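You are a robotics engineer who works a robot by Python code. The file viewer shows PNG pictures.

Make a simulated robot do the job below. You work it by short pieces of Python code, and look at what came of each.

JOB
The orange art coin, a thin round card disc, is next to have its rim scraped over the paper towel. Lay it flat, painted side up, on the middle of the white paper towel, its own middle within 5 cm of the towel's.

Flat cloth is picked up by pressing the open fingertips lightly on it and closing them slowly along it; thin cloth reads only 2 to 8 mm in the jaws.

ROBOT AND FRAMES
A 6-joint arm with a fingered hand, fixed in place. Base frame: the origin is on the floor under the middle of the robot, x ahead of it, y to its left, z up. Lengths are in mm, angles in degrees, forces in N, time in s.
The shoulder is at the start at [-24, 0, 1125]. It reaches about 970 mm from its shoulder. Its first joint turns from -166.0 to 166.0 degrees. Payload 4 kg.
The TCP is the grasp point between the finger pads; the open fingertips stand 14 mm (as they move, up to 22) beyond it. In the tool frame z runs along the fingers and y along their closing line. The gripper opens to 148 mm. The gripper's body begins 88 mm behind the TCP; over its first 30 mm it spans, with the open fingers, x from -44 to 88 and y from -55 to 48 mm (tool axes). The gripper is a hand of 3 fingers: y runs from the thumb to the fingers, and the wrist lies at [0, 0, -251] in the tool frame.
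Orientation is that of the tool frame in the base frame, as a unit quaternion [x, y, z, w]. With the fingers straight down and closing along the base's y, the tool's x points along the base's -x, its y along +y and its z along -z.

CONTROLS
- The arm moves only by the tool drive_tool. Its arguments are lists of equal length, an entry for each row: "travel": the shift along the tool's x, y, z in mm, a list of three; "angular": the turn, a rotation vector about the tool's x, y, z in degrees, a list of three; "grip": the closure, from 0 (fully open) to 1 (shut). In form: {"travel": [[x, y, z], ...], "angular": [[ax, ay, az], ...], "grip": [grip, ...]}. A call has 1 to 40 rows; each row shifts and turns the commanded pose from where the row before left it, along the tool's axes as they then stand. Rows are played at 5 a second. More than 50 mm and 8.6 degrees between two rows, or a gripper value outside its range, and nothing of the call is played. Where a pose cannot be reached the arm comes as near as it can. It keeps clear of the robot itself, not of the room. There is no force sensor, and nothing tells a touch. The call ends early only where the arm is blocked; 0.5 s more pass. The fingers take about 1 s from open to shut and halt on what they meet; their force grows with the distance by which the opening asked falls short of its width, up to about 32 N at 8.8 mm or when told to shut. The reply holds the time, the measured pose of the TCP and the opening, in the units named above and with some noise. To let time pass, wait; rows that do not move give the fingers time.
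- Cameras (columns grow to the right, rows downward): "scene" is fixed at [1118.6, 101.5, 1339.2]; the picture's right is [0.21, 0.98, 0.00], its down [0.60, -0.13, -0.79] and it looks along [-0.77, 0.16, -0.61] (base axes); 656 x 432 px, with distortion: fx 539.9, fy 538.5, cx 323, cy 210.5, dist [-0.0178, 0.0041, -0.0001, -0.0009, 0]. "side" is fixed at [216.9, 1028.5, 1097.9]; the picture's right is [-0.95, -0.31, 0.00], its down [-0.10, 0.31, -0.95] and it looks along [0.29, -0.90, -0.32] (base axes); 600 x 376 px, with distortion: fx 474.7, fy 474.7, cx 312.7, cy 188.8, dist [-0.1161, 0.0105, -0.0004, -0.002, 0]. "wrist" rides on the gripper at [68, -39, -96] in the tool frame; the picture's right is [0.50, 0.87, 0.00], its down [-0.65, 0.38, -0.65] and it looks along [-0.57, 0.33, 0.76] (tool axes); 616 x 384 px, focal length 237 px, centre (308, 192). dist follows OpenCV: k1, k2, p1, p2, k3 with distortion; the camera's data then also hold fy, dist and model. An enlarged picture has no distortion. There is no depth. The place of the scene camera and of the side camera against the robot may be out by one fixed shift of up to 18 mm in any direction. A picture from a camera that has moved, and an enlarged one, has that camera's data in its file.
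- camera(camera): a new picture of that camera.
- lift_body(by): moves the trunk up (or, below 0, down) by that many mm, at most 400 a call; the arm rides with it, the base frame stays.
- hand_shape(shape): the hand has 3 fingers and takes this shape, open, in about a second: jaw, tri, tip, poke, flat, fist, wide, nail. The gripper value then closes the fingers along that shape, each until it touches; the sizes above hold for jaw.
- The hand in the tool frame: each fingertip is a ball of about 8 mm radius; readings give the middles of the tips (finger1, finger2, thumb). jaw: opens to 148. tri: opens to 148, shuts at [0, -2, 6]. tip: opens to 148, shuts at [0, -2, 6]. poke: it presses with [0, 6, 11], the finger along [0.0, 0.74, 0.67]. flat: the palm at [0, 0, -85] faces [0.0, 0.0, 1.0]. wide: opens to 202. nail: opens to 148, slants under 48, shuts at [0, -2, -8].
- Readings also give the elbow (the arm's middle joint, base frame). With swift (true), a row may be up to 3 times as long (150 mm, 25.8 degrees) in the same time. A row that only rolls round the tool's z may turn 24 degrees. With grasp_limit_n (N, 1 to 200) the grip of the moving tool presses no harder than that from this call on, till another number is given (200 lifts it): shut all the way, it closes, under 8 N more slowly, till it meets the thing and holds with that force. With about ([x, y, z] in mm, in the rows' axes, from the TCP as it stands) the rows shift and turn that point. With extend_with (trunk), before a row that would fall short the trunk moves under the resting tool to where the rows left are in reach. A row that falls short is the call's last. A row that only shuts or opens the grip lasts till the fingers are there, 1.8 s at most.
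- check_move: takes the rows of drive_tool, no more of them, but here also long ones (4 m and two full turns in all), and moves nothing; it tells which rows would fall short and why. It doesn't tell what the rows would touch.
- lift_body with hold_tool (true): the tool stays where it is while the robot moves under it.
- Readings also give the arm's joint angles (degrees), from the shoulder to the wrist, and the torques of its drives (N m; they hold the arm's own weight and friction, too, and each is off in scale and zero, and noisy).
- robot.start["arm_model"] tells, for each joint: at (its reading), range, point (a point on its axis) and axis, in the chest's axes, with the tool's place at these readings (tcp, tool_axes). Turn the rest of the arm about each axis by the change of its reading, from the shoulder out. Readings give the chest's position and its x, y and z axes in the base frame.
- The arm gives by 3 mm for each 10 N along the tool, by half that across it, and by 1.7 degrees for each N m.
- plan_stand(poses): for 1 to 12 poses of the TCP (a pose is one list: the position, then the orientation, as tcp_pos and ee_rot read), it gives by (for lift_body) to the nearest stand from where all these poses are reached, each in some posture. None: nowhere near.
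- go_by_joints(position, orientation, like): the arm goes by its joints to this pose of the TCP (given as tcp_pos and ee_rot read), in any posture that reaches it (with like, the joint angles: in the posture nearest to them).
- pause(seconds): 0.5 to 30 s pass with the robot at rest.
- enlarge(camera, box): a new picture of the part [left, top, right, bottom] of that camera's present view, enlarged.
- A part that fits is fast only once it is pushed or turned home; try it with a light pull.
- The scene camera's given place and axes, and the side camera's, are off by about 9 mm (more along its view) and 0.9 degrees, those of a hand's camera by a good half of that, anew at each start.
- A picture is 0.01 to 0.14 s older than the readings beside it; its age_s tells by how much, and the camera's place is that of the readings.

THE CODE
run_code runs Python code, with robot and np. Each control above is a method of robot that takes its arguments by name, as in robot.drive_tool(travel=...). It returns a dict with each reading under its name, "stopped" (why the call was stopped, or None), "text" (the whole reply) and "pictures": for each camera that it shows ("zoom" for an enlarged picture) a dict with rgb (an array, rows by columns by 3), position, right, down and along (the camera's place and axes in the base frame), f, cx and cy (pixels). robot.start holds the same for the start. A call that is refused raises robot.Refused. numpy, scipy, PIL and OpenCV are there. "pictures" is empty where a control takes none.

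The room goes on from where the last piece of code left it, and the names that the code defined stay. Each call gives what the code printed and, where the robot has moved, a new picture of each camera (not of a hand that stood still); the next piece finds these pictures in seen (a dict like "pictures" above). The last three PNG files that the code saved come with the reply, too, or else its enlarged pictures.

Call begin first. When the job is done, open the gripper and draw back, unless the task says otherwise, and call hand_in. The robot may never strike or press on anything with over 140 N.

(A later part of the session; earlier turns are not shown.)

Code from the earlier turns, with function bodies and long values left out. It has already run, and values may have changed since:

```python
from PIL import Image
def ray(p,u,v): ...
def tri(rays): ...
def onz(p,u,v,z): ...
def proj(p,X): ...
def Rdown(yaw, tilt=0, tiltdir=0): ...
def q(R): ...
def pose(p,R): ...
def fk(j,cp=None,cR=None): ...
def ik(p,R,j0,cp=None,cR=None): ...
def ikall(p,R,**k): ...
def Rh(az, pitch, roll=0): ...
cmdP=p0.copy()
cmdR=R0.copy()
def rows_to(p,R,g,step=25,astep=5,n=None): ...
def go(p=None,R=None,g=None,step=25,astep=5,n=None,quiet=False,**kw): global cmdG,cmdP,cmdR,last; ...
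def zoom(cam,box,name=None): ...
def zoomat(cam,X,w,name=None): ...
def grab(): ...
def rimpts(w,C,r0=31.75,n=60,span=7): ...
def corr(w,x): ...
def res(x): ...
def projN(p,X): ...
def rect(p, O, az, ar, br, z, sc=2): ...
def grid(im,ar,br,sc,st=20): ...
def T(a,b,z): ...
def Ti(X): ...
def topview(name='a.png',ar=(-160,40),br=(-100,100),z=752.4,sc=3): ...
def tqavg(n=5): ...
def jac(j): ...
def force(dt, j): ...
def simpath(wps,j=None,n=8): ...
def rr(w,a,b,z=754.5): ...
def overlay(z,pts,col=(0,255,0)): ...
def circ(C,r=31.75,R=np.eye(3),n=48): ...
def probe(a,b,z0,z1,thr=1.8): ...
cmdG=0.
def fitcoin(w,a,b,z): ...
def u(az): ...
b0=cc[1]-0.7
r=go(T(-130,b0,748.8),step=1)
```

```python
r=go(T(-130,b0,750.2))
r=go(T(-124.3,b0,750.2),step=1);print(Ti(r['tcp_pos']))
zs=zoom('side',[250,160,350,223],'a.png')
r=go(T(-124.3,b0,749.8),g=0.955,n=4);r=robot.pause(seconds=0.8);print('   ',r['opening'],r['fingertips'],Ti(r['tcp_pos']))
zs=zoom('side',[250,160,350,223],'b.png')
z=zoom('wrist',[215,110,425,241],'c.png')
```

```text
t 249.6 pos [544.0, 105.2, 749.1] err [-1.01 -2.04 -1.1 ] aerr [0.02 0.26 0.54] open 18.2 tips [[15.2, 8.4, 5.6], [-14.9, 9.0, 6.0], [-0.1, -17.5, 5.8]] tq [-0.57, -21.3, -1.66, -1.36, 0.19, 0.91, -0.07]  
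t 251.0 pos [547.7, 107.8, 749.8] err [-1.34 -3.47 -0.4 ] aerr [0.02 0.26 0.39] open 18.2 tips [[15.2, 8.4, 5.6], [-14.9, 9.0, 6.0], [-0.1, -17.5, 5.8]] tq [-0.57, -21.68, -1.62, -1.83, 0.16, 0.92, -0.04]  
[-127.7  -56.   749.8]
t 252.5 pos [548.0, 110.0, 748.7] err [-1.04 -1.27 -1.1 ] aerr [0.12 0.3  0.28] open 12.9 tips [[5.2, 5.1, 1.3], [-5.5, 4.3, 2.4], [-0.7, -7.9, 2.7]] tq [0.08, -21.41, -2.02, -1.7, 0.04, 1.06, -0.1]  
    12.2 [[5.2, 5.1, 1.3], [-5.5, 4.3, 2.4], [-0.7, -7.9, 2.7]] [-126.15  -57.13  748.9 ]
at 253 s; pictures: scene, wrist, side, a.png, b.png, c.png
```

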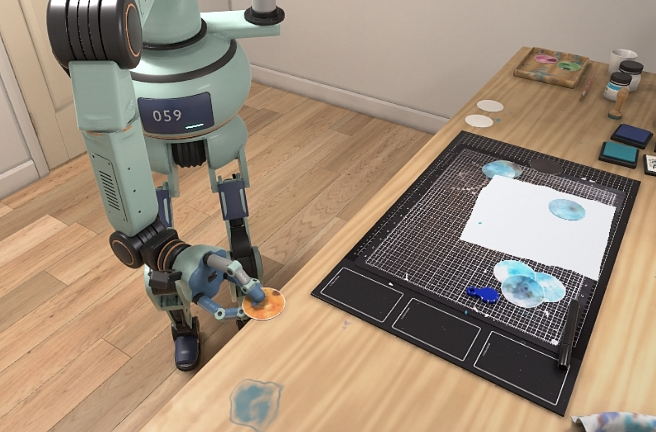

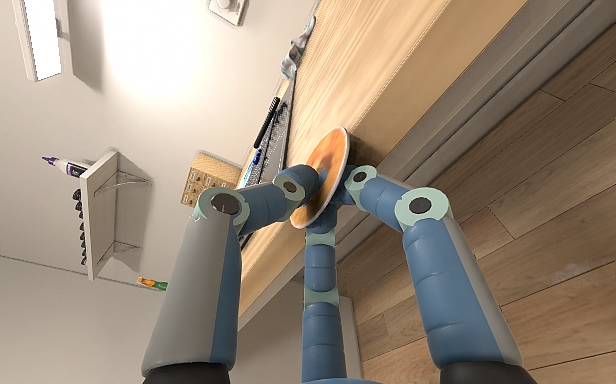

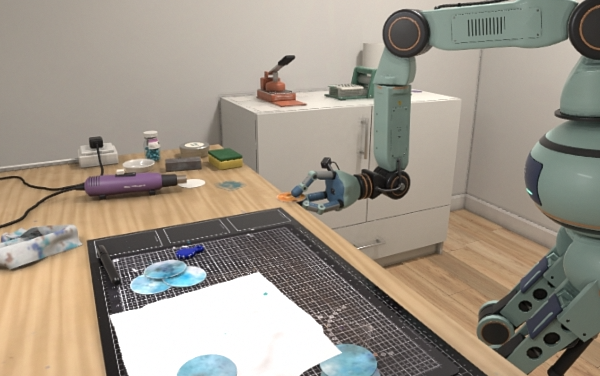

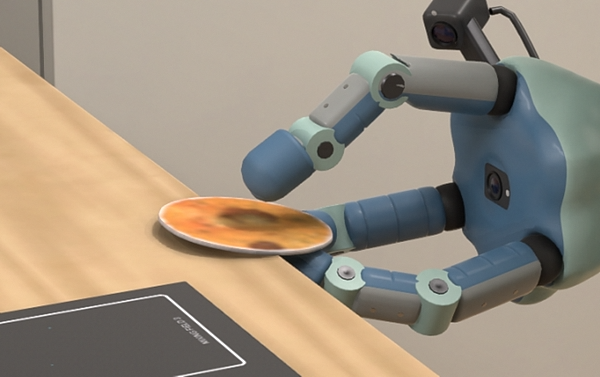

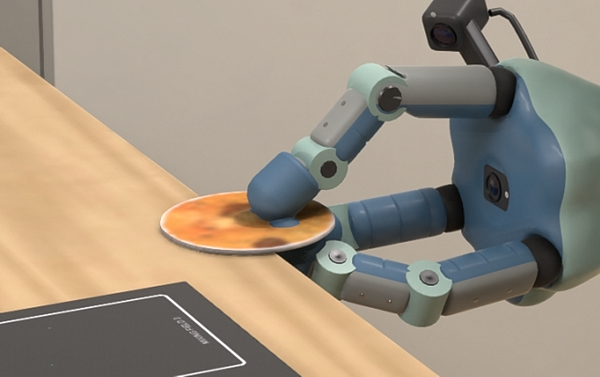

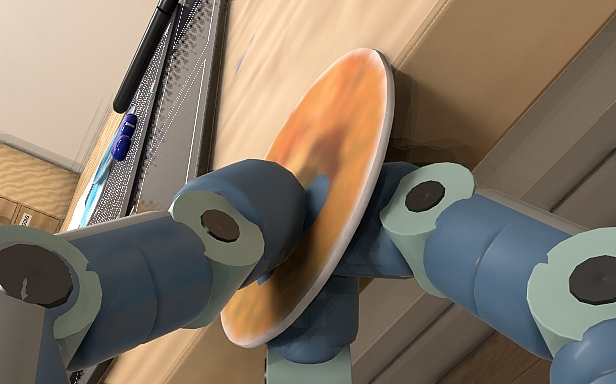

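```python
r=go(g=0.933,n=1);r=robot.pause(seconds=1.0);print('   ',r['opening'],r['fingertips'])
z=zoom('wrist',[215,110,425,241],'a.png')
r=go(T(-125.5,b0,755),step=1.5)
for i in range(3):
    r=robot.pause(seconds=2.0);print('   ',r['opening'],r['fingertips'])
zs=zoom('side',[250,160,350,223],'b.png')
z=zoom('wrist',[215,110,425,241],'c.png')
```

```text
t 254.0 pos [548.0, 109.7, 748.9] err [-1.04 -1.57 -0.9 ] aerr [0.12 0.3  0.28] open 10.7 tips [[6.5, 4.0, 3.3], [-5.7, 4.4, 3.2], [-0.1, -9.3, 4.0]] tq [-0.75, -20.9, -1.87, -1.78, 0.15, 0.88, -0.08]  
    10.8 [[6.6, 5.0, 3.5], [-7.4, 4.5, 3.0], [-0.4, -9.7, 3.8]]
t 256.3 pos [545.4, 108.0, 755.0] err [-2.79 -2.43  0.  ] aerr [0.12 0.3  0.28] open 7.3 tips [[8.8, 6.2, 5.0], [-9.2, 5.7, 5.2], [0.6, -11.7, 5.3]] tq [-0.44, -20.64, -1.74, -1.73, 0.07, 0.99, -0.03]  
    9.4 [[11.3, 7.8, 5.6], [-11.0, 7.0, 6.3], [0.1, -13.3, 5.7]]
    9.4 [[11.3, 7.8, 5.6], [-11.0, 7.0, 6.3], [0.1, -13.3, 5.7]]
    9.4 [[11.3, 7.8, 5.6], [-11.0, 7.0, 6.3], [0.1, -13.3, 5.7]]
at 262 s; pictures: scene, wrist, side, a.png, b.png, c.png
```

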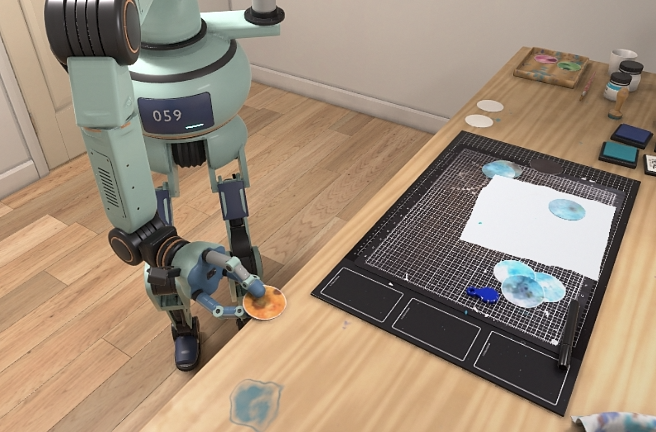

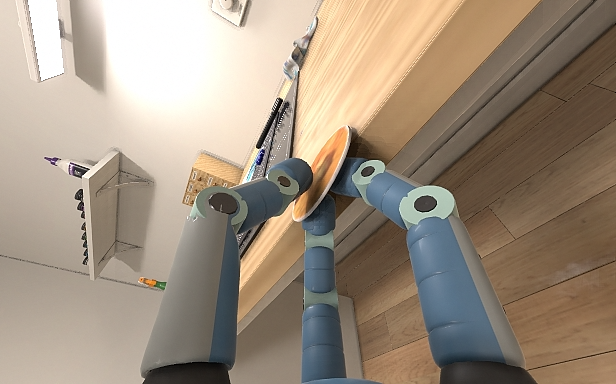

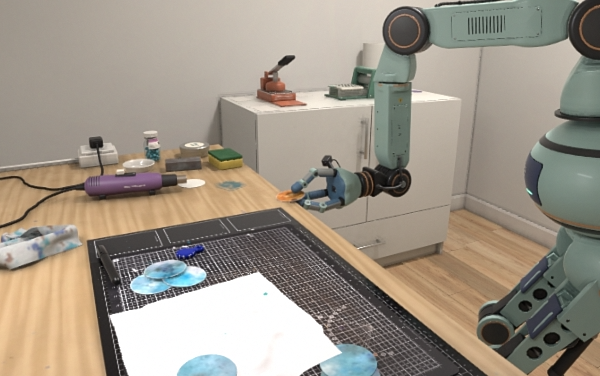

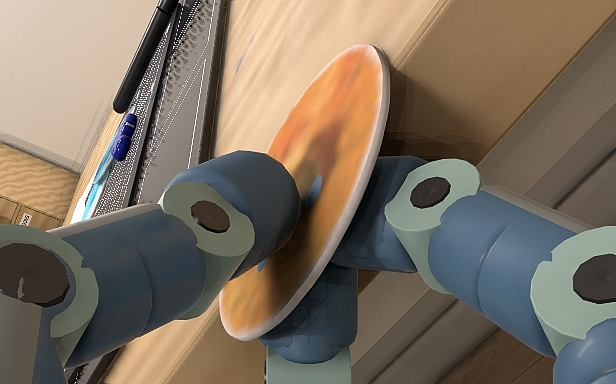

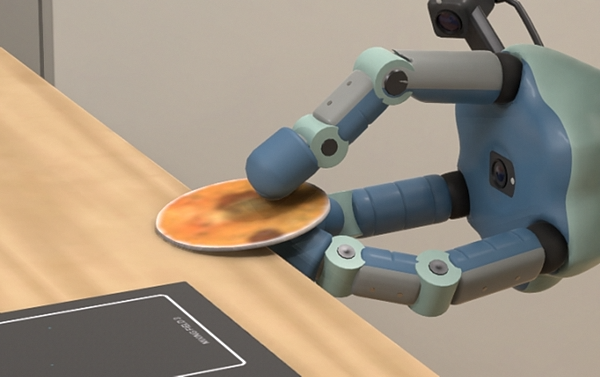

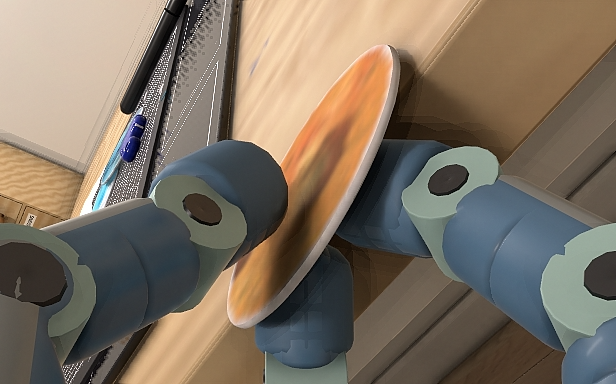

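```python
r=go(T(-124.6,b0,749.8),step=1.5)
r=go(g=1.0,n=3,grasp_limit_n=8)
r=robot.pause(seconds=1.0)
r=go(T(-126,b0,753),step=1.5)
def coinstat():
    z=zoom('wrist',[215,110,425,241]);im=z['rgb'].astype(int)
    m=(im[...,0]-im[...,2]>95)&(im[...,0]>150)&(im[...,0]-im[...,1]>45)
    ys,xs=np.nonzero(m[:, 200:420]);return z,(np.percentile(ys,[0.5,99.5]),xs.mean().round(1)+200,len(ys))
for i in range(24):
    r=robot.pause(seconds=1.0);z,st_=coinstat();print(r['time'],r['opening'],r['fingertips'],st_)
    if i==0: Image.fromarray(z['rgb']).save('a.png')
Image.fromarray(z['rgb']).save('c.png')
zs=zoom('side',[250,160,350,223],'b.png')
```

```text
t 263.5 pos [547.6, 108.1, 749.6] err [-1.23 -2.96 -0.2 ] aerr [0.12 0.3  0.28] open 9.4 tips [[11.3, 7.8, 5.6], [-11.0, 7.0, 6.3], [0.1, -13.3, 5.7]] tq [-0.44, -20.99, -1.7, -1.86, 0.13, 0.99, -0.08]  
t 264.6 pos [547.7, 108.0, 749.8] err [-1.13 -3.06  0.  ] aerr [0.12 0.3  0.28] open 7.7 tips [[5.9, 4.4, 4.3], [-7.3, 4.0, 3.7], [-0.4, -9.0, 4.9]] tq [-0.38, -21.0, -1.93, -1.54, 0.12, 0.95, -0.08]  
t 266.6 pos [546.6, 106.7, 752.2] err [-1.24 -3.37 -0.8 ] aerr [0.12 0.3  0.28] open 6.9 tips [[7.7, 3.8, 3.2], [-7.3, 4.0, 3.7], [-0.4, -9.0, 4.9]] tq [-0.2, -20.63, -1.72, -1.77, 0.02, 1.04, -0.06]  
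267.6 6.0 [[5.8, 4.0, 3.9], [-6.2, 3.9, 4.1], [-0.4, -9.0, 4.9]] (array([ 45.29, 316.  ]), np.float64(329.1), 10258)
268.6 6.0 [[5.8, 4.0, 3.9], [-6.2, 3.9, 4.1], [-0.4, -9.0, 4.9]] (array([ 45.  , 316.34]), np.float64(328.0), 10733)
269.6 6.0 [[5.8, 4.0, 3.9], [-6.1, 4.6, 3.8], [-0.4, -9.0, 4.9]] (array([ 46., 317.]), np.float64(327.8), 10175)
270.6 6.0 [[5.8, 4.0, 3.9], [-6.1, 4.6, 3.8], [-0.4, -9.0, 4.9]] (array([ 47., 315.]), np.float64(330.4), 9074)
271.6 6.7 [[5.8, 4.0, 3.9], [-5.6, 4.1, 4.3], [-0.4, -9.0, 4.9]] (array([ 47., 315.]), np.float64(330.4), 9086)
272.6 6.9 [[5.8, 4.0, 3.9], [-5.6, 4.1, 4.3], [-0.4, -9.0, 4.9]] (array([ 48., 316.]), np.float64(330.8), 9046)
273.6 6.9 [[5.8, 4.0, 3.9], [-5.6, 4.1, 4.3], [-0.4, -9.0, 4.9]] (array([ 48., 316.]), np.float64(329.9), 9379)
274.6 6.9 [[5.8, 4.0, 3.9], [-5.6, 4.1, 4.3], [-0.4, -9.0, 4.9]] (array([ 48., 316.]), np.float64(329.8), 9385)
275.6 6.9 [[5.8, 4.0, 3.9], [-5.6, 4.1, 4.3], [-0.4, -9.0, 4.9]] (array([ 49., 315.]), np.float64(333.4), 8458)
276.6 6.9 [[5.8, 4.0, 3.9], [-5.6, 4.1, 4.3], [-0.4, -9.0, 4.9]] (array([ 49., 315.]), np.float64(331.5), 9043)
277.6 6.9 [[5.8, 4.0, 3.9], [-5.6, 4.1, 4.3], [-0.4, -9.0, 4.9]] (array([ 48., 316.]), np.float64(330.1), 9546)
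278.6 6.9 [[5.8, 4.0, 3.9], [-5.6, 4.1, 4.3], [-0.4, -9.0, 4.9]] (array([ 49., 315.]), np.float64(331.8), 8990)
279.6 6.9 [[5.8, 4.0, 3.9], [-5.6, 4.1, 4.3], [-0.4, -9.0, 4.9]] (array([ 49., 315.]), np.float64(332.4), 8771)
280.6 6.9 [[5.8, 4.0, 3.9], [-5.6, 4.1, 4.3], [-0.4, -9.0, 4.9]] (array([ 49., 315.]), np.float64(332.0), 8932)
281.6 6.9 [[5.8, 4.0, 3.9], [-5.6, 4.1, 4.3], [-0.4, -9.0, 4.9]] (array([ 48.  , 316.35]), np.float64(329.1), 9931)
282.6 6.9 [[5.8, 4.0, 3.9], [-5.6, 4.1, 4.3], [-0.4, -9.0, 4.9]] (array([ 47., 316.]), np.float64(329.0), 9612)
283.6 6.9 [[5.8, 4.0, 3.9], [-5.6, 4.1, 4.3], [-0.4, -9.0, 4.9]] (array([ 47., 316.]), np.float64(329.0), 9640)
284.6 6.9 [[5.8, 4.0, 3.9], [-5.6, 4.1, 4.3], [-0.4, -9.0, 4.9]] (array([ 47.7, 316. ]), np.float64(329.2), 9542)
285.6 6.9 [[5.8, 4.0, 3.9], [-5.6, 4.1, 4.3], [-0.4, -9.0, 4.9]] (array([ 48., 316.]), np.float64(329.7), 9370)
286.6 6.9 [[5.8, 4.0, 3.9], [-5.6, 4.1, 4.3], [-0.4, -9.0, 4.9]] (array([ 48., 316.]), np.float64(330.0), 9272)
287.6 6.9 [[5.8, 4.0, 3.9], [-5.6, 4.1, 4.3], [-0.4, -9.0, 4.9]] (array([ 48., 316.]), np.float64(329.3), 9512)
288.6 6.9 [[5.8, 4.0, 3.9], [-5.6, 4.1, 4.3], [-0.4, -9.0, 4.9]] (array([ 48.  , 316.57]), np.float64(329.1), 9688)
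289.6 6.8 [[5.8, 4.0, 3.9], [-5.6, 4.1, 4.3], [-0.4, -9.0, 4.9]] (array([ 49., 316.]), np.float64(331.3), 9604)
290.6 6.8 [[5.8, 4.0, 3.9], [-5.6, 4.1, 4.3], [-0.4, -9.0, 4.9]] (array([ 49., 316.]), np.float64(331.5), 9545)
at 291 s; pictures: scene, wrist, side, a.png, c.png, b.png
```

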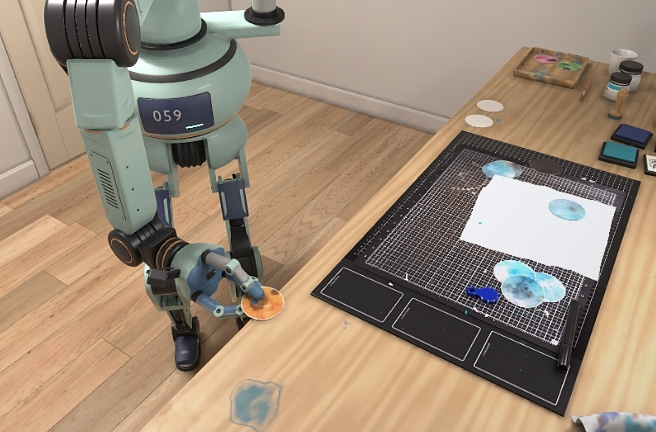

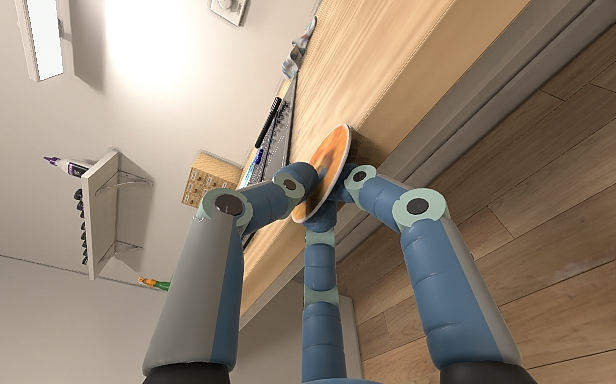

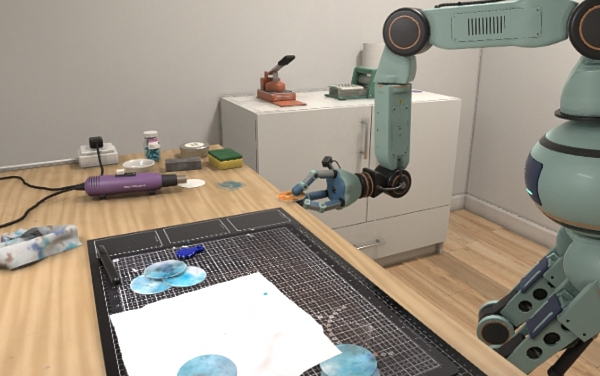

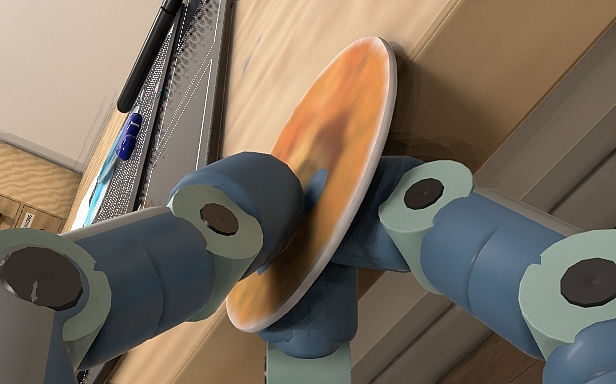

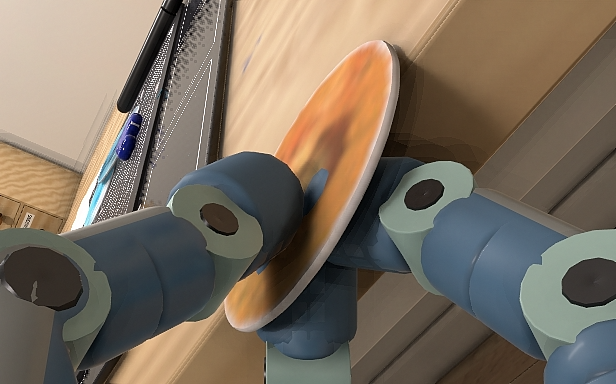

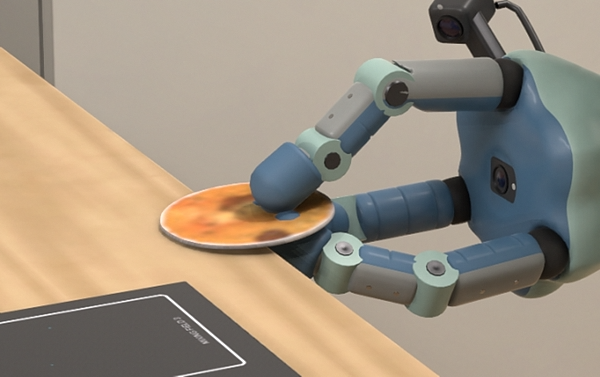

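```python
r=go(T(-125,b0,760),step=1.5)
ims=[]
for i in range(10):
    r=robot.pause(seconds=1.0);z,st_=coinstat();print(r['time'],r['opening'],r['fingertips'],st_)
    if i==0: Image.fromarray(z['rgb']).save('a.png')
Image.fromarray(z['rgb']).save('c.png')
zs=zoom('side',[250,160,350,223],'b.png')
```

```text
t 292.0 pos [546.6, 107.0, 760.5] err [-1.94 -3.78  0.5 ] aerr [0.02 0.26 0.39] open 6.8 tips [[5.8, 4.0, 3.9], [-5.6, 4.1, 4.3], [-0.4, -9.0, 4.9]] tq [-0.52, -21.42, -1.71, -1.34, 0.11, 1.02, -0.09]  
293.0 6.8 [[5.8, 4.0, 3.9], [-5.6, 4.1, 4.3], [-0.4, -9.0, 4.9]] (array([ 47., 317.]), np.float64(327.9), 10031)
294.0 6.8 [[5.8, 4.0, 3.9], [-5.6, 4.1, 4.3], [-0.4, -9.0, 4.9]] (array([ 47., 317.]), np.float64(328.5), 9760)
295.0 6.8 [[5.8, 4.0, 3.9], [-5.6, 4.1, 4.3], [-0.4, -9.0, 4.9]] (array([ 48., 316.]), np.float64(330.3), 9021)
296.0 6.8 [[5.8, 4.0, 3.9], [-5.6, 4.1, 4.3], [-0.4, -9.0, 4.9]] (array([ 47., 316.]), np.float64(329.3), 9403)
297.0 6.8 [[5.8, 4.0, 3.9], [-5.6, 4.1, 4.3], [-0.4, -9.0, 4.9]] (array([ 47., 316.]), np.float64(329.0), 9516)
298.0 6.8 [[5.8, 4.0, 3.9], [-5.6, 4.1, 4.3], [-0.4, -9.0, 4.9]] (array([ 47., 316.]), np.float64(329.6), 9293)
299.0 6.8 [[5.8, 4.0, 3.9], [-5.6, 4.1, 4.3], [-0.4, -9.0, 4.9]] (array([ 49.  , 315.61]), np.float64(331.6), 9479)
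300.0 6.8 [[5.8, 4.0, 3.9], [-5.6, 4.1, 4.3], [-0.4, -9.0, 4.9]] (array([ 49., 316.]), np.float64(331.3), 9604)
301.0 6.8 [[5.8, 4.0, 3.9], [-5.6, 4.1, 4.3], [-0.4, -9.0, 4.9]] (array([ 49., 316.]), np.float64(330.0), 10023)
302.0 6.8 [[5.8, 4.0, 3.9], [-5.6, 4.1, 4.3], [-0.4, -9.0, 4.9]] (array([ 49., 316.]), np.float64(330.8), 9760)
at 302 s; pictures: scene, wrist, side, a.png, c.png, b.png
```

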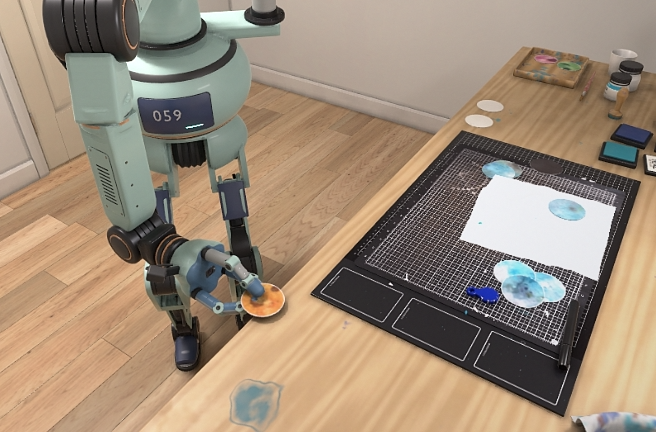

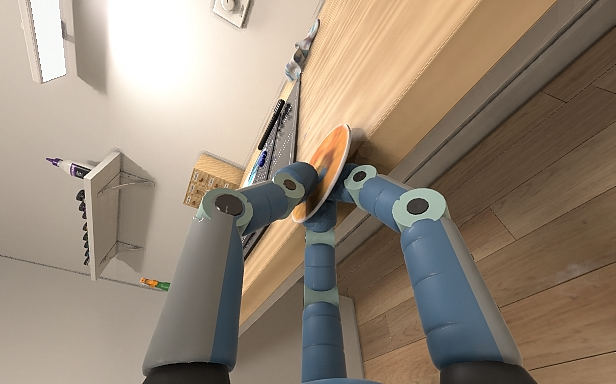

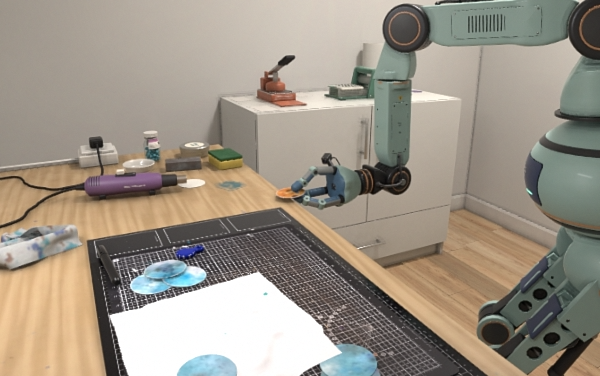

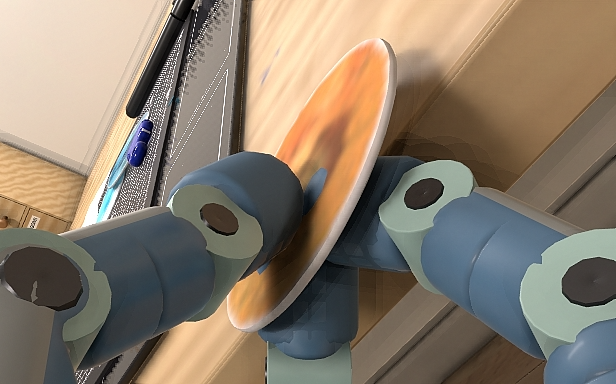

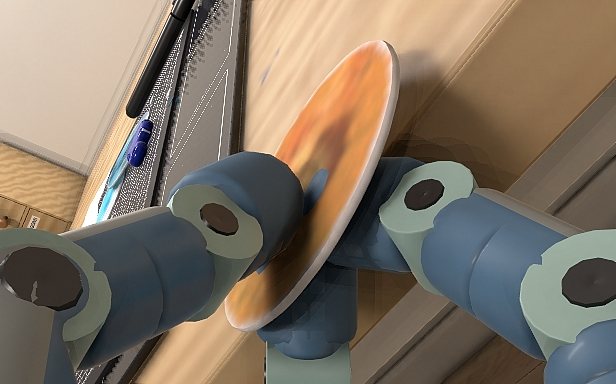

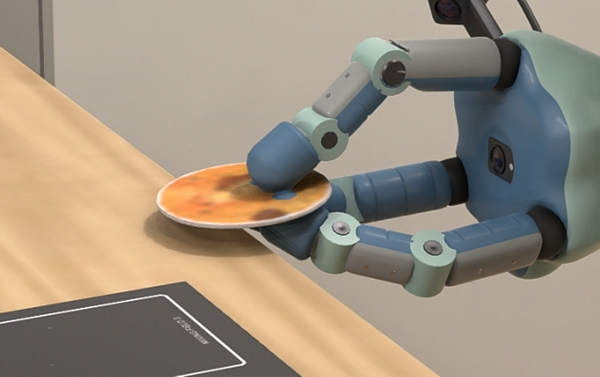

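```python
def gopath(wps,**kw):
    global cmdP,cmdR,cmdG,last
    TT=[];AA=[];GG=[]
    for p,R,g,n in wps:
        T_,A_,G_=rows_to(p,R,g,n=n);TT+=T_;AA+=A_;GG+=G_;cmdP=np.array(p,float);cmdR=R.copy();cmdG=g
    assert len(TT)<=40
    r=robot.drive_tool(travel=TT,angular=AA,grip=GG,**kw);last=r
    print('t',r['time'],r['tcp_pos'],'err',np.array(r['tcp_pos'])-cmdP,r['opening'],r['fingertips'],r['stopped'])
    return r
pp=np.array([473.,590.5,797]);Rp=Rh(70,30)
w1=[(T(-124,b0,775),Rh(45,8),1.,4),(T(-118,b0,790),Rh(45,20),1.,5),(T(-50,-70,791),Rh(52,25),1.,8)]
w2=[(T(-35,-100,792),Rh(54,25),1.,3),(T(20,-330,793),Rh(68,25),1.,15),(T(70,-395,795),Rh(70,26),1.,6),(pp-[3,8,0],Rh(70,29),1.,7),(pp,Rp,1.,2)]
simpath([(p,R) for p,R,_,_ in w1+w2])
r=gopath(w1)
z,st_=coinstat();print(st_)
assert r['opening']>4 and st_[2]>5000
Image.fromarray(z['rgb']).save('a.png')
zs=zoomat('side',cmdP,110,'b.png')
```

```text
[549.25 111.49 775.  ] j [  8.  72.   0. 102. 127.  84.  -1.] maxstep 1.1 err 0.0 J5 127.0 127.0 J6 84.0 91.0
[553.49 115.73 790.  ] j [  6.  62.   0. 108. 128.  69.   2.] maxstep 1.9 err 0.0 J5 127.0 128.0 J6 69.0 82.0
[592.75 172.64 791.  ] j [  1.  61.   0.  98. 121.  58.  12.] maxstep 1.5 err 0.0 J5 121.0 127.0 J6 58.0 68.0
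[582.14 204.46 792.  ] j [ -2.  61.   0.  99. 123.  57.  11.] maxstep 0.4 err 0.0 J5 122.0 123.0 J6 57.0 58.0
[458.4  405.99 793.  ] j [-25.  60.   0. 105. 135.  57.   4.] maxstep 3.0 err 0.0 J5 124.0 135.0 J6 57.0 58.0
[447.79 487.3  795.  ] j [-33.  62.   0.  98. 139.  50.   7.] maxstep 1.1 err 0.0 J5 135.0 139.0 J6 50.0 56.0
[470.  582.5 797. ] j [-40.  66.   0.  80. 137.  35.  17.] maxstep 2.6 err 0.0 J5 137.0 139.0 J6 35.0 49.0
[473.  590.5 797. ] j [-41.  67.   0.  78. 136.  33.  19.] maxstep 0.3 err 0.0 J5 136.0 137.0 J6 33.0 35.0
t 305.7 [592.0, 169.7, 790.7] err [-0.75 -2.94 -0.3 ] 5.9 [[5.8, 4.0, 3.9], [-5.6, 4.1, 4.3], [-0.4, -9.0, 4.9]] None
(array([ 47., 317.]), np.float64(328.5), 9585)
at 306 s; pictures: scene, wrist, side, a.png, b.png
```

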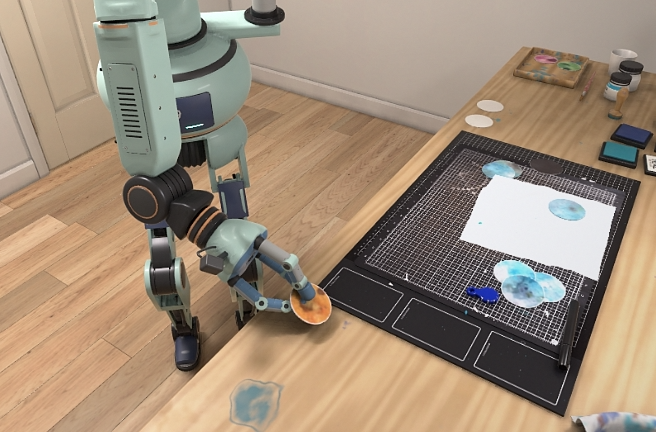

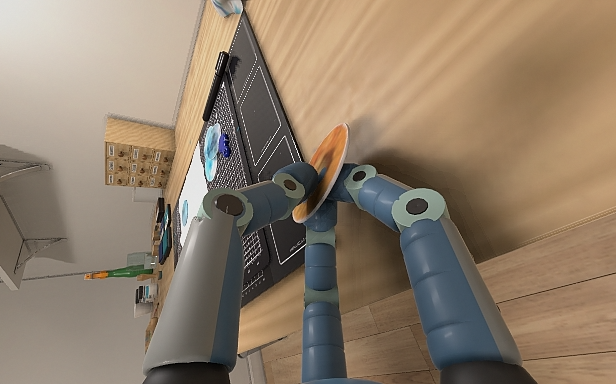

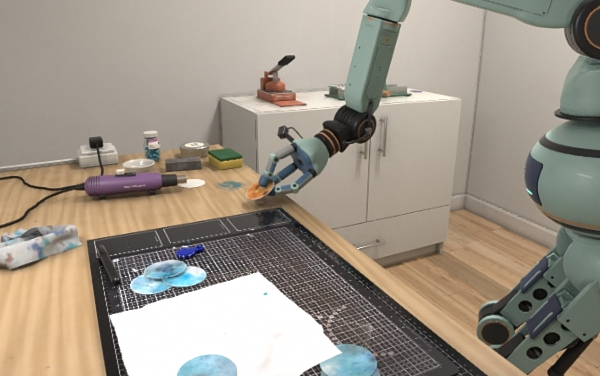

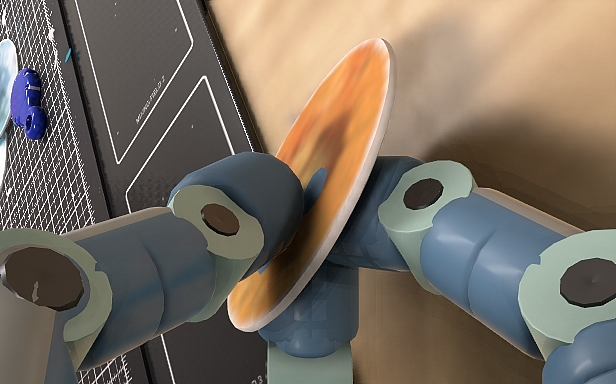

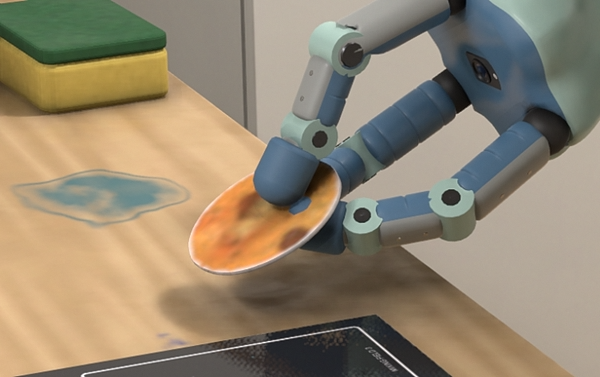

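```python
r=gopath(w2)
z,st_=coinstat();print(st_)
Image.fromarray(z['rgb']).save('a.png')
zs=zoom('side',[150,260,310,360],'b.png');zc=zoom('scene',[470,160,620,259],'c.png')
```

```text
t 312.5 [469.3, 587.9, 794.7] err [-3.7 -2.6 -2.3] 5.9 [[5.8, 4.0, 3.9], [-5.6, 4.1, 4.3], [-0.4, -9.0, 4.9]] None
(array([ 49., 302.]), np.float64(340.5), 6953)
at 313 s; pictures: scene, wrist, side, a.png, b.png, c.png
```

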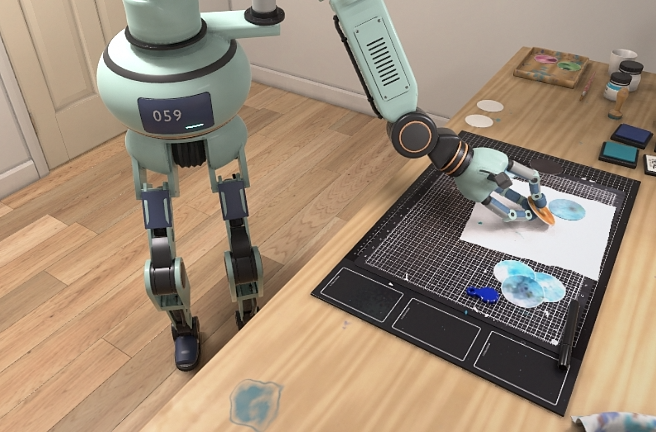

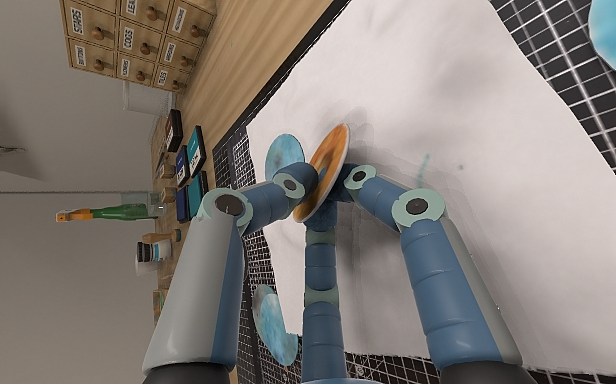

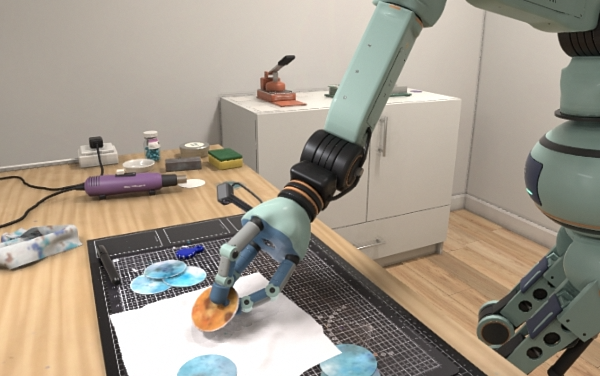

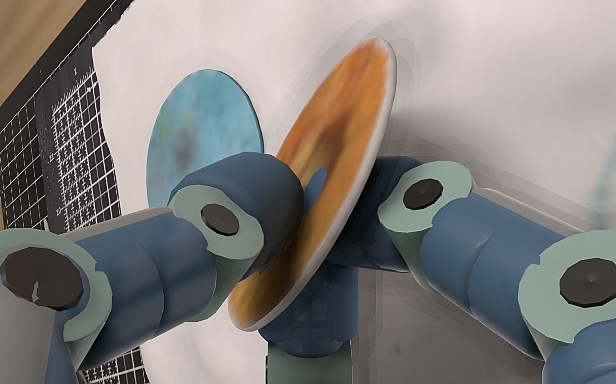

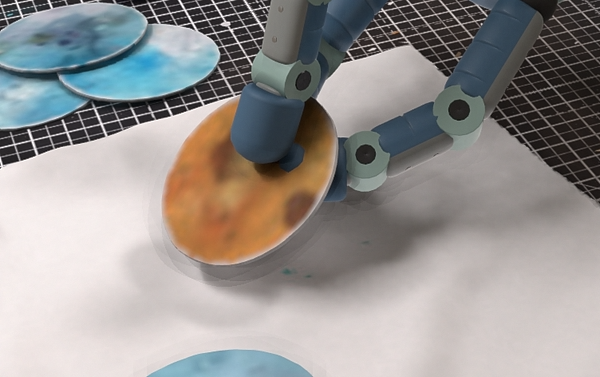

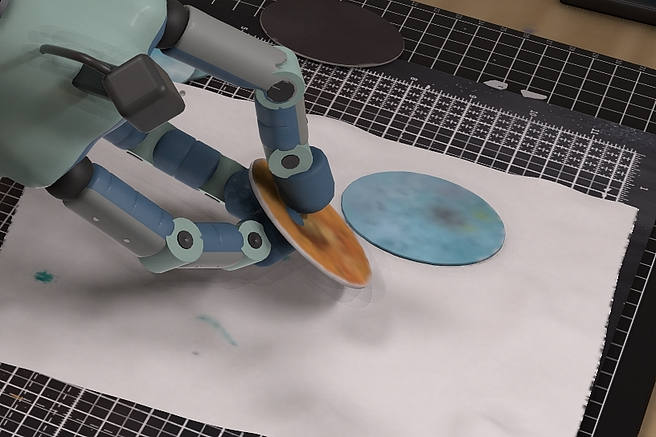

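```python
def toppt():
    z=zoom('wrist',[215,110,425,241]);im=z['rgb'].astype(int)
    m=(im[...,0]-im[...,2]>45)&(im[...,0]-im[...,1]>25);m[:, :260]=0;m[150:]=0;m[:,420:]=0
    ys,xs=np.nonzero(m);return z,(round(xs.mean(),1),round(ys.mean(),1),len(xs))
t0,_,r=tqavg(1)
z,ref=toppt();print(ref)
for zz in (794,792,790,788.5,787):
    r=go([473,590.5,zz],quiet=True);r=robot.pause(seconds=0.5);z,s_=toppt()
    print(zz,r['tcp_pos'],r['opening'],s_,force(np.array(r['joint torques'])-t0,r['joint angles']))
    if s_[0]<ref[0]-5 or r['opening']<3: break
Image.fromarray(z['rgb']).save('a.png')
zs=zoom('side',[170,270,290,345],'b.png');zc=zoom('scene',[480,175,590,247],'c.png')
```

```text
(np.float64(344.1), np.float64(103.6), 7251)
794 [469.4, 587.7, 794.0] 5.9 (np.float64(344.1), np.float64(103.6), 7269) [-1.07  0.33  0.56]
792 [469.4, 587.2, 790.5] 5.9 (np.float64(344.1), np.float64(103.7), 7237) [-0.7   0.16  0.54]
790 [470.9, 588.0, 789.9] 5.9 (np.float64(344.1), np.float64(103.6), 7251) [-0.9  0.1  0.7]
788.5 [471.0, 588.5, 788.5] 5.9 (np.float64(344.1), np.float64(103.7), 7231) [-0.46  0.12  0.46]
787 [469.2, 588.4, 786.8] 5.9 (np.float64(344.1), np.float64(103.6), 7248) [-0.15 -0.27  0.13]
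at 318 s; pictures: scene, wrist, side, a.png, b.png, c.png
```

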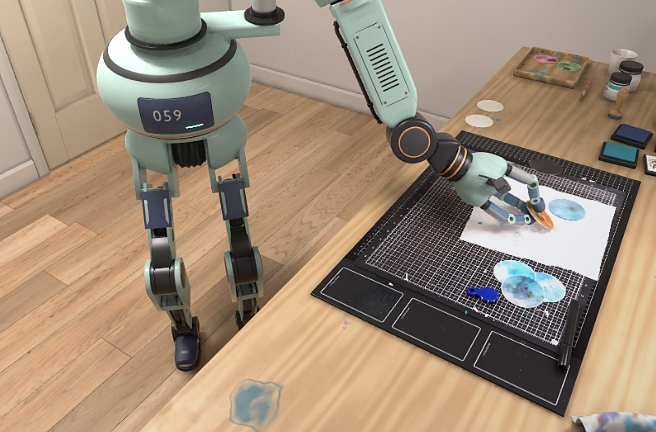

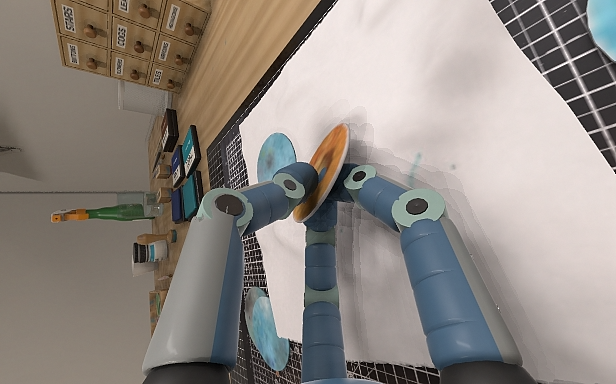

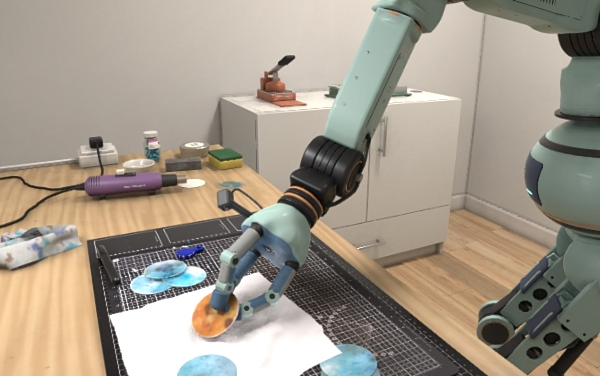

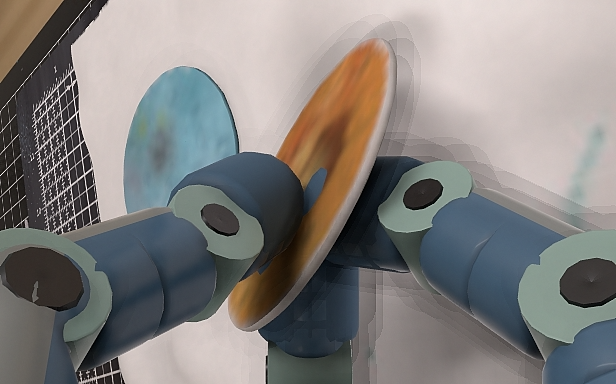

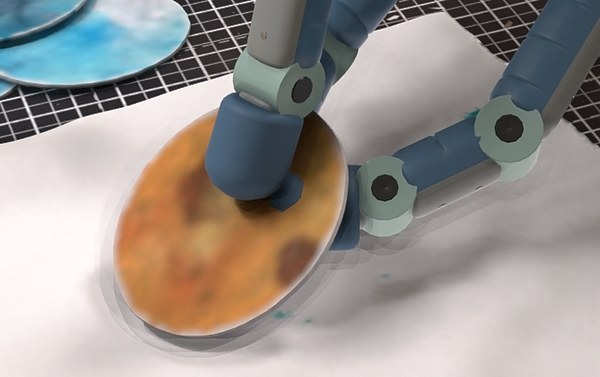

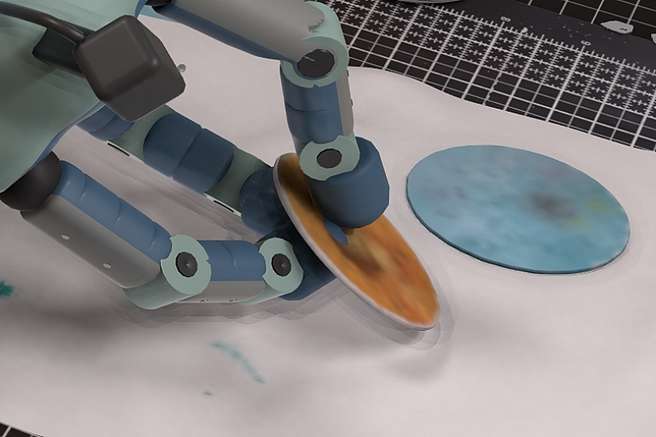

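```python
for zz in (785.5,784,782.5,781):
    r=go([473,590.5,zz],quiet=True);r=robot.pause(seconds=0.5);z,s_=toppt();F=force(np.array(r['joint torques'])-t0,r['joint angles'])
    print(zz,r['tcp_pos'],r['opening'],s_,F)
    if s_[0]<ref[0]-2.5 or r['opening']<3 or F[2]>2: break
Image.fromarray(z['rgb']).save('a.png')
zs=zoom('side',[170,270,290,345],'b.png');zc=zoom('scene',[480,175,590,247],'c.png')
```

```text
785.5 [469.7, 588.3, 786.0] 5.9 (np.float64(344.1), np.float64(103.6), 7255) [-0.49  0.19  0.31]
784 [470.4, 587.5, 783.4] 5.9 (np.float64(344.2), np.float64(103.5), 7286) [-0.42  0.12  0.12]
782.5 [470.2, 587.1, 782.5] 5.9 (np.float64(343.3), np.float64(103.4), 7472) [-0.6  -0.08  0.27]
781 [470.1, 586.7, 780.7] 5.9 (np.float64(341.1), np.float64(102.9), 7971) [-0.89  0.36  0.93]
at 322 s; pictures: scene, wrist, side, a.png, b.png, c.png
```

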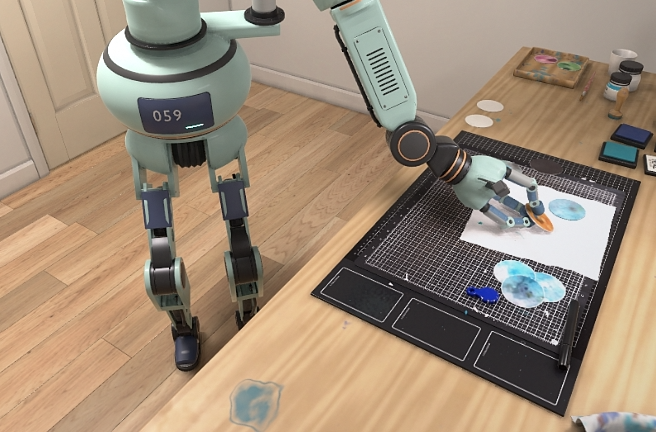

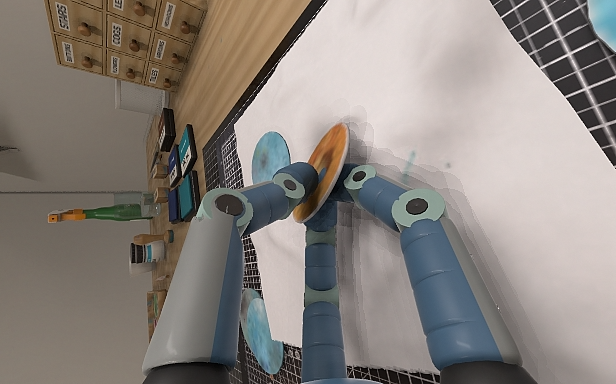

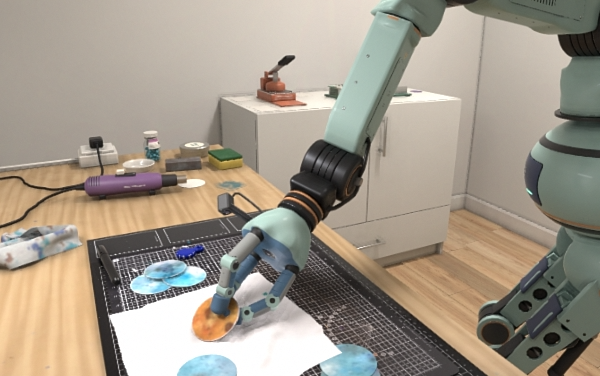

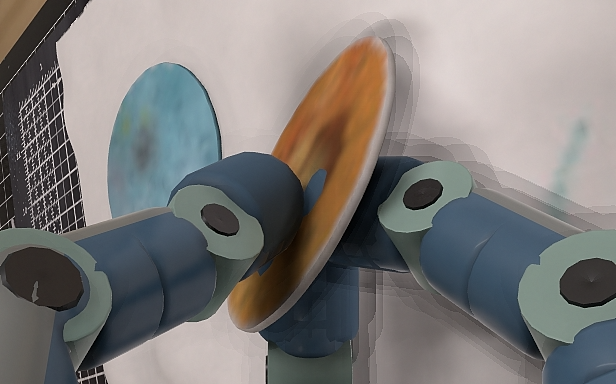

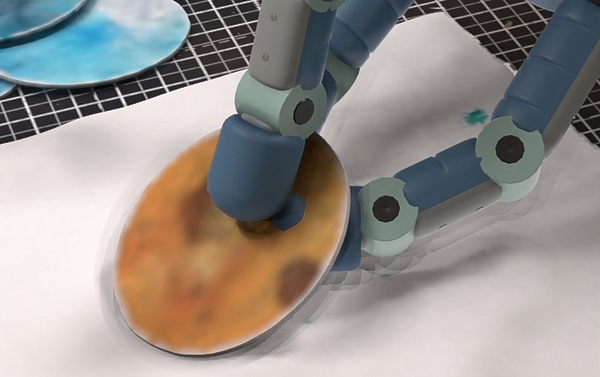

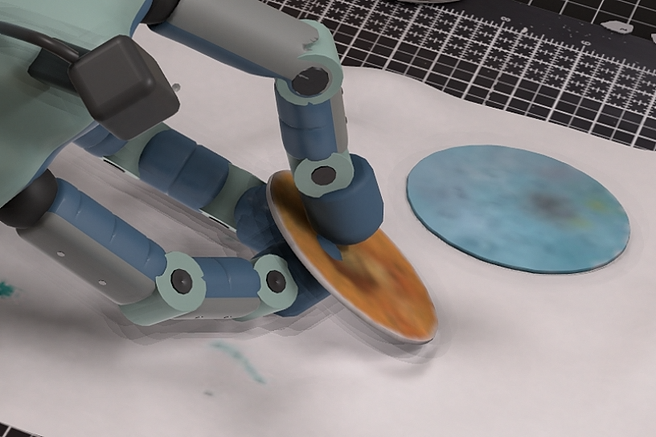

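```python
p_=np.array([473,590.5,0]);ub=-u(70)
r=gopath([(p_+[0,0,782],Rp,0.92,3),(p_+[0,0,784],Rp,0.84,3),(p_+2*ub+[0,0,787.5],Rp,0.7,6)])
r=robot.pause(seconds=0.6);print(r['fingertips'],force(np.array(r['joint torques'])-t0,r['joint angles']))
z=zoom('wrist',[200,90,460,252],'a.png')
zs=zoom('side',[170,270,290,345],'b.png');zc=zoom('scene',[480,175,590,247],'c.png')
```

```text
t 326.6 [470.1, 586.3, 787.3] err [-2.22 -2.32 -0.2 ] 43.8 [[26.8, 14.9, 6.4], [-25.6, 15.0, 6.4], [-0.4, -30.0, 6.2]] None
[[26.8, 14.9, 6.4], [-25.6, 15.0, 6.4], [-0.4, -30.0, 6.2]] [-0.79 -0.23  0.41]
at 327 s; pictures: scene, wrist, side, a.png, b.png, c.png
```

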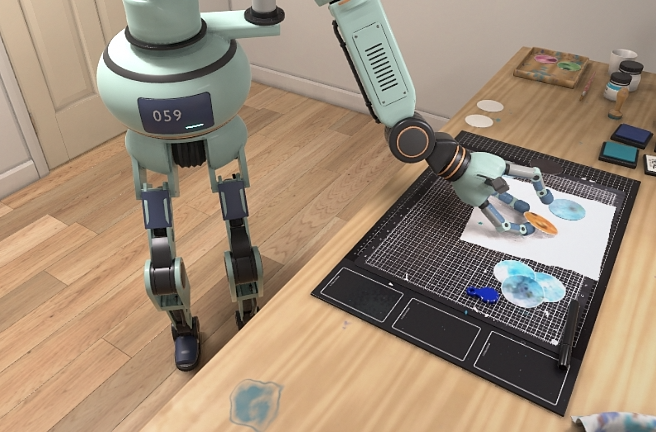

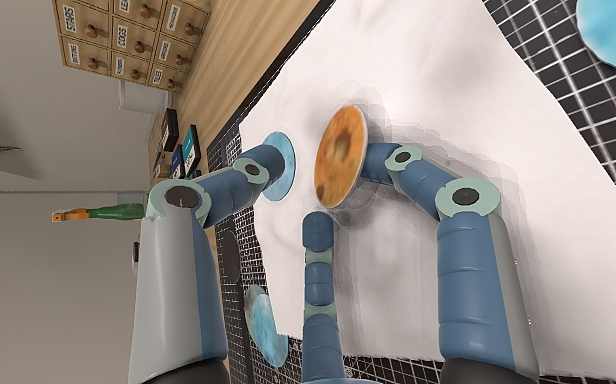

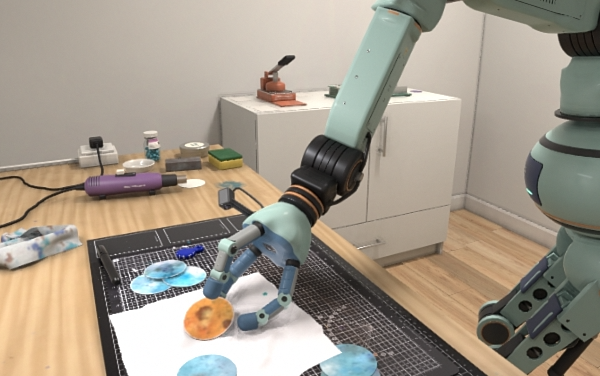

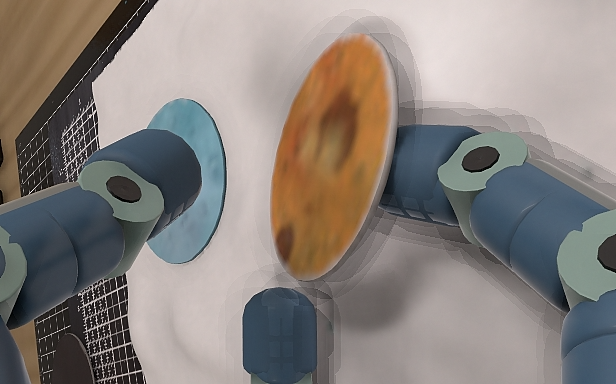

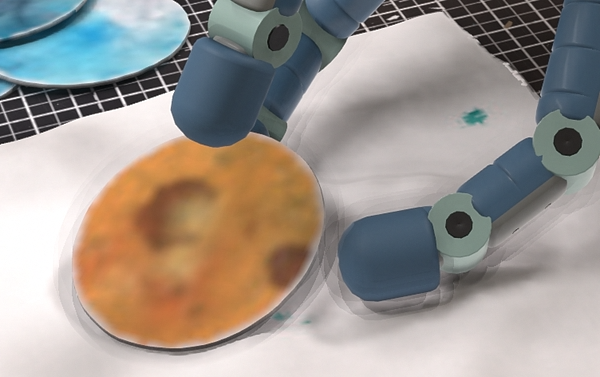

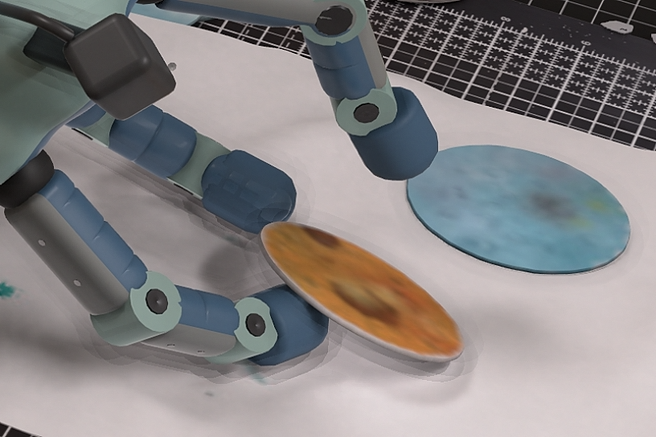

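```python
r=go(p_+16*ub+[0,0,787],step=1.5)
zc=zoom('scene',[480,175,590,247],'a.png')
r=go(p_+32*ub+[0,0,787],step=1.5)
zs=zoom('side',[170,270,290,345],'b.png');zc=zoom('scene',[480,175,590,247],'c.png')
```

```text
t 329.5 pos [463.8, 572.9, 787.8] err [-3.73 -2.56  0.8 ] aerr [ 0.13  0.1  -0.02] open 43.7 tips [[26.8, 14.9, 6.4], [-25.6, 15.0, 6.4], [-0.4, -30.0, 6.2]] tq [-3.04, -24.11, -1.64, -5.0, 0.29, 0.78, -0.07]  
t 332.1 pos [458.4, 557.6, 787.5] err [-3.66 -2.83  0.5 ] aerr [ 0.13  0.1  -0.02] open 43.7 tips [[26.8, 14.9, 6.4], [-25.6, 15.0, 6.4], [-0.4, -30.0, 6.2]] tq [-2.66, -24.28, -1.76, -4.74, 0.3, 0.87, -0.1]
at 332 s; pictures: scene, wrist, side, a.png, b.png, c.png
```

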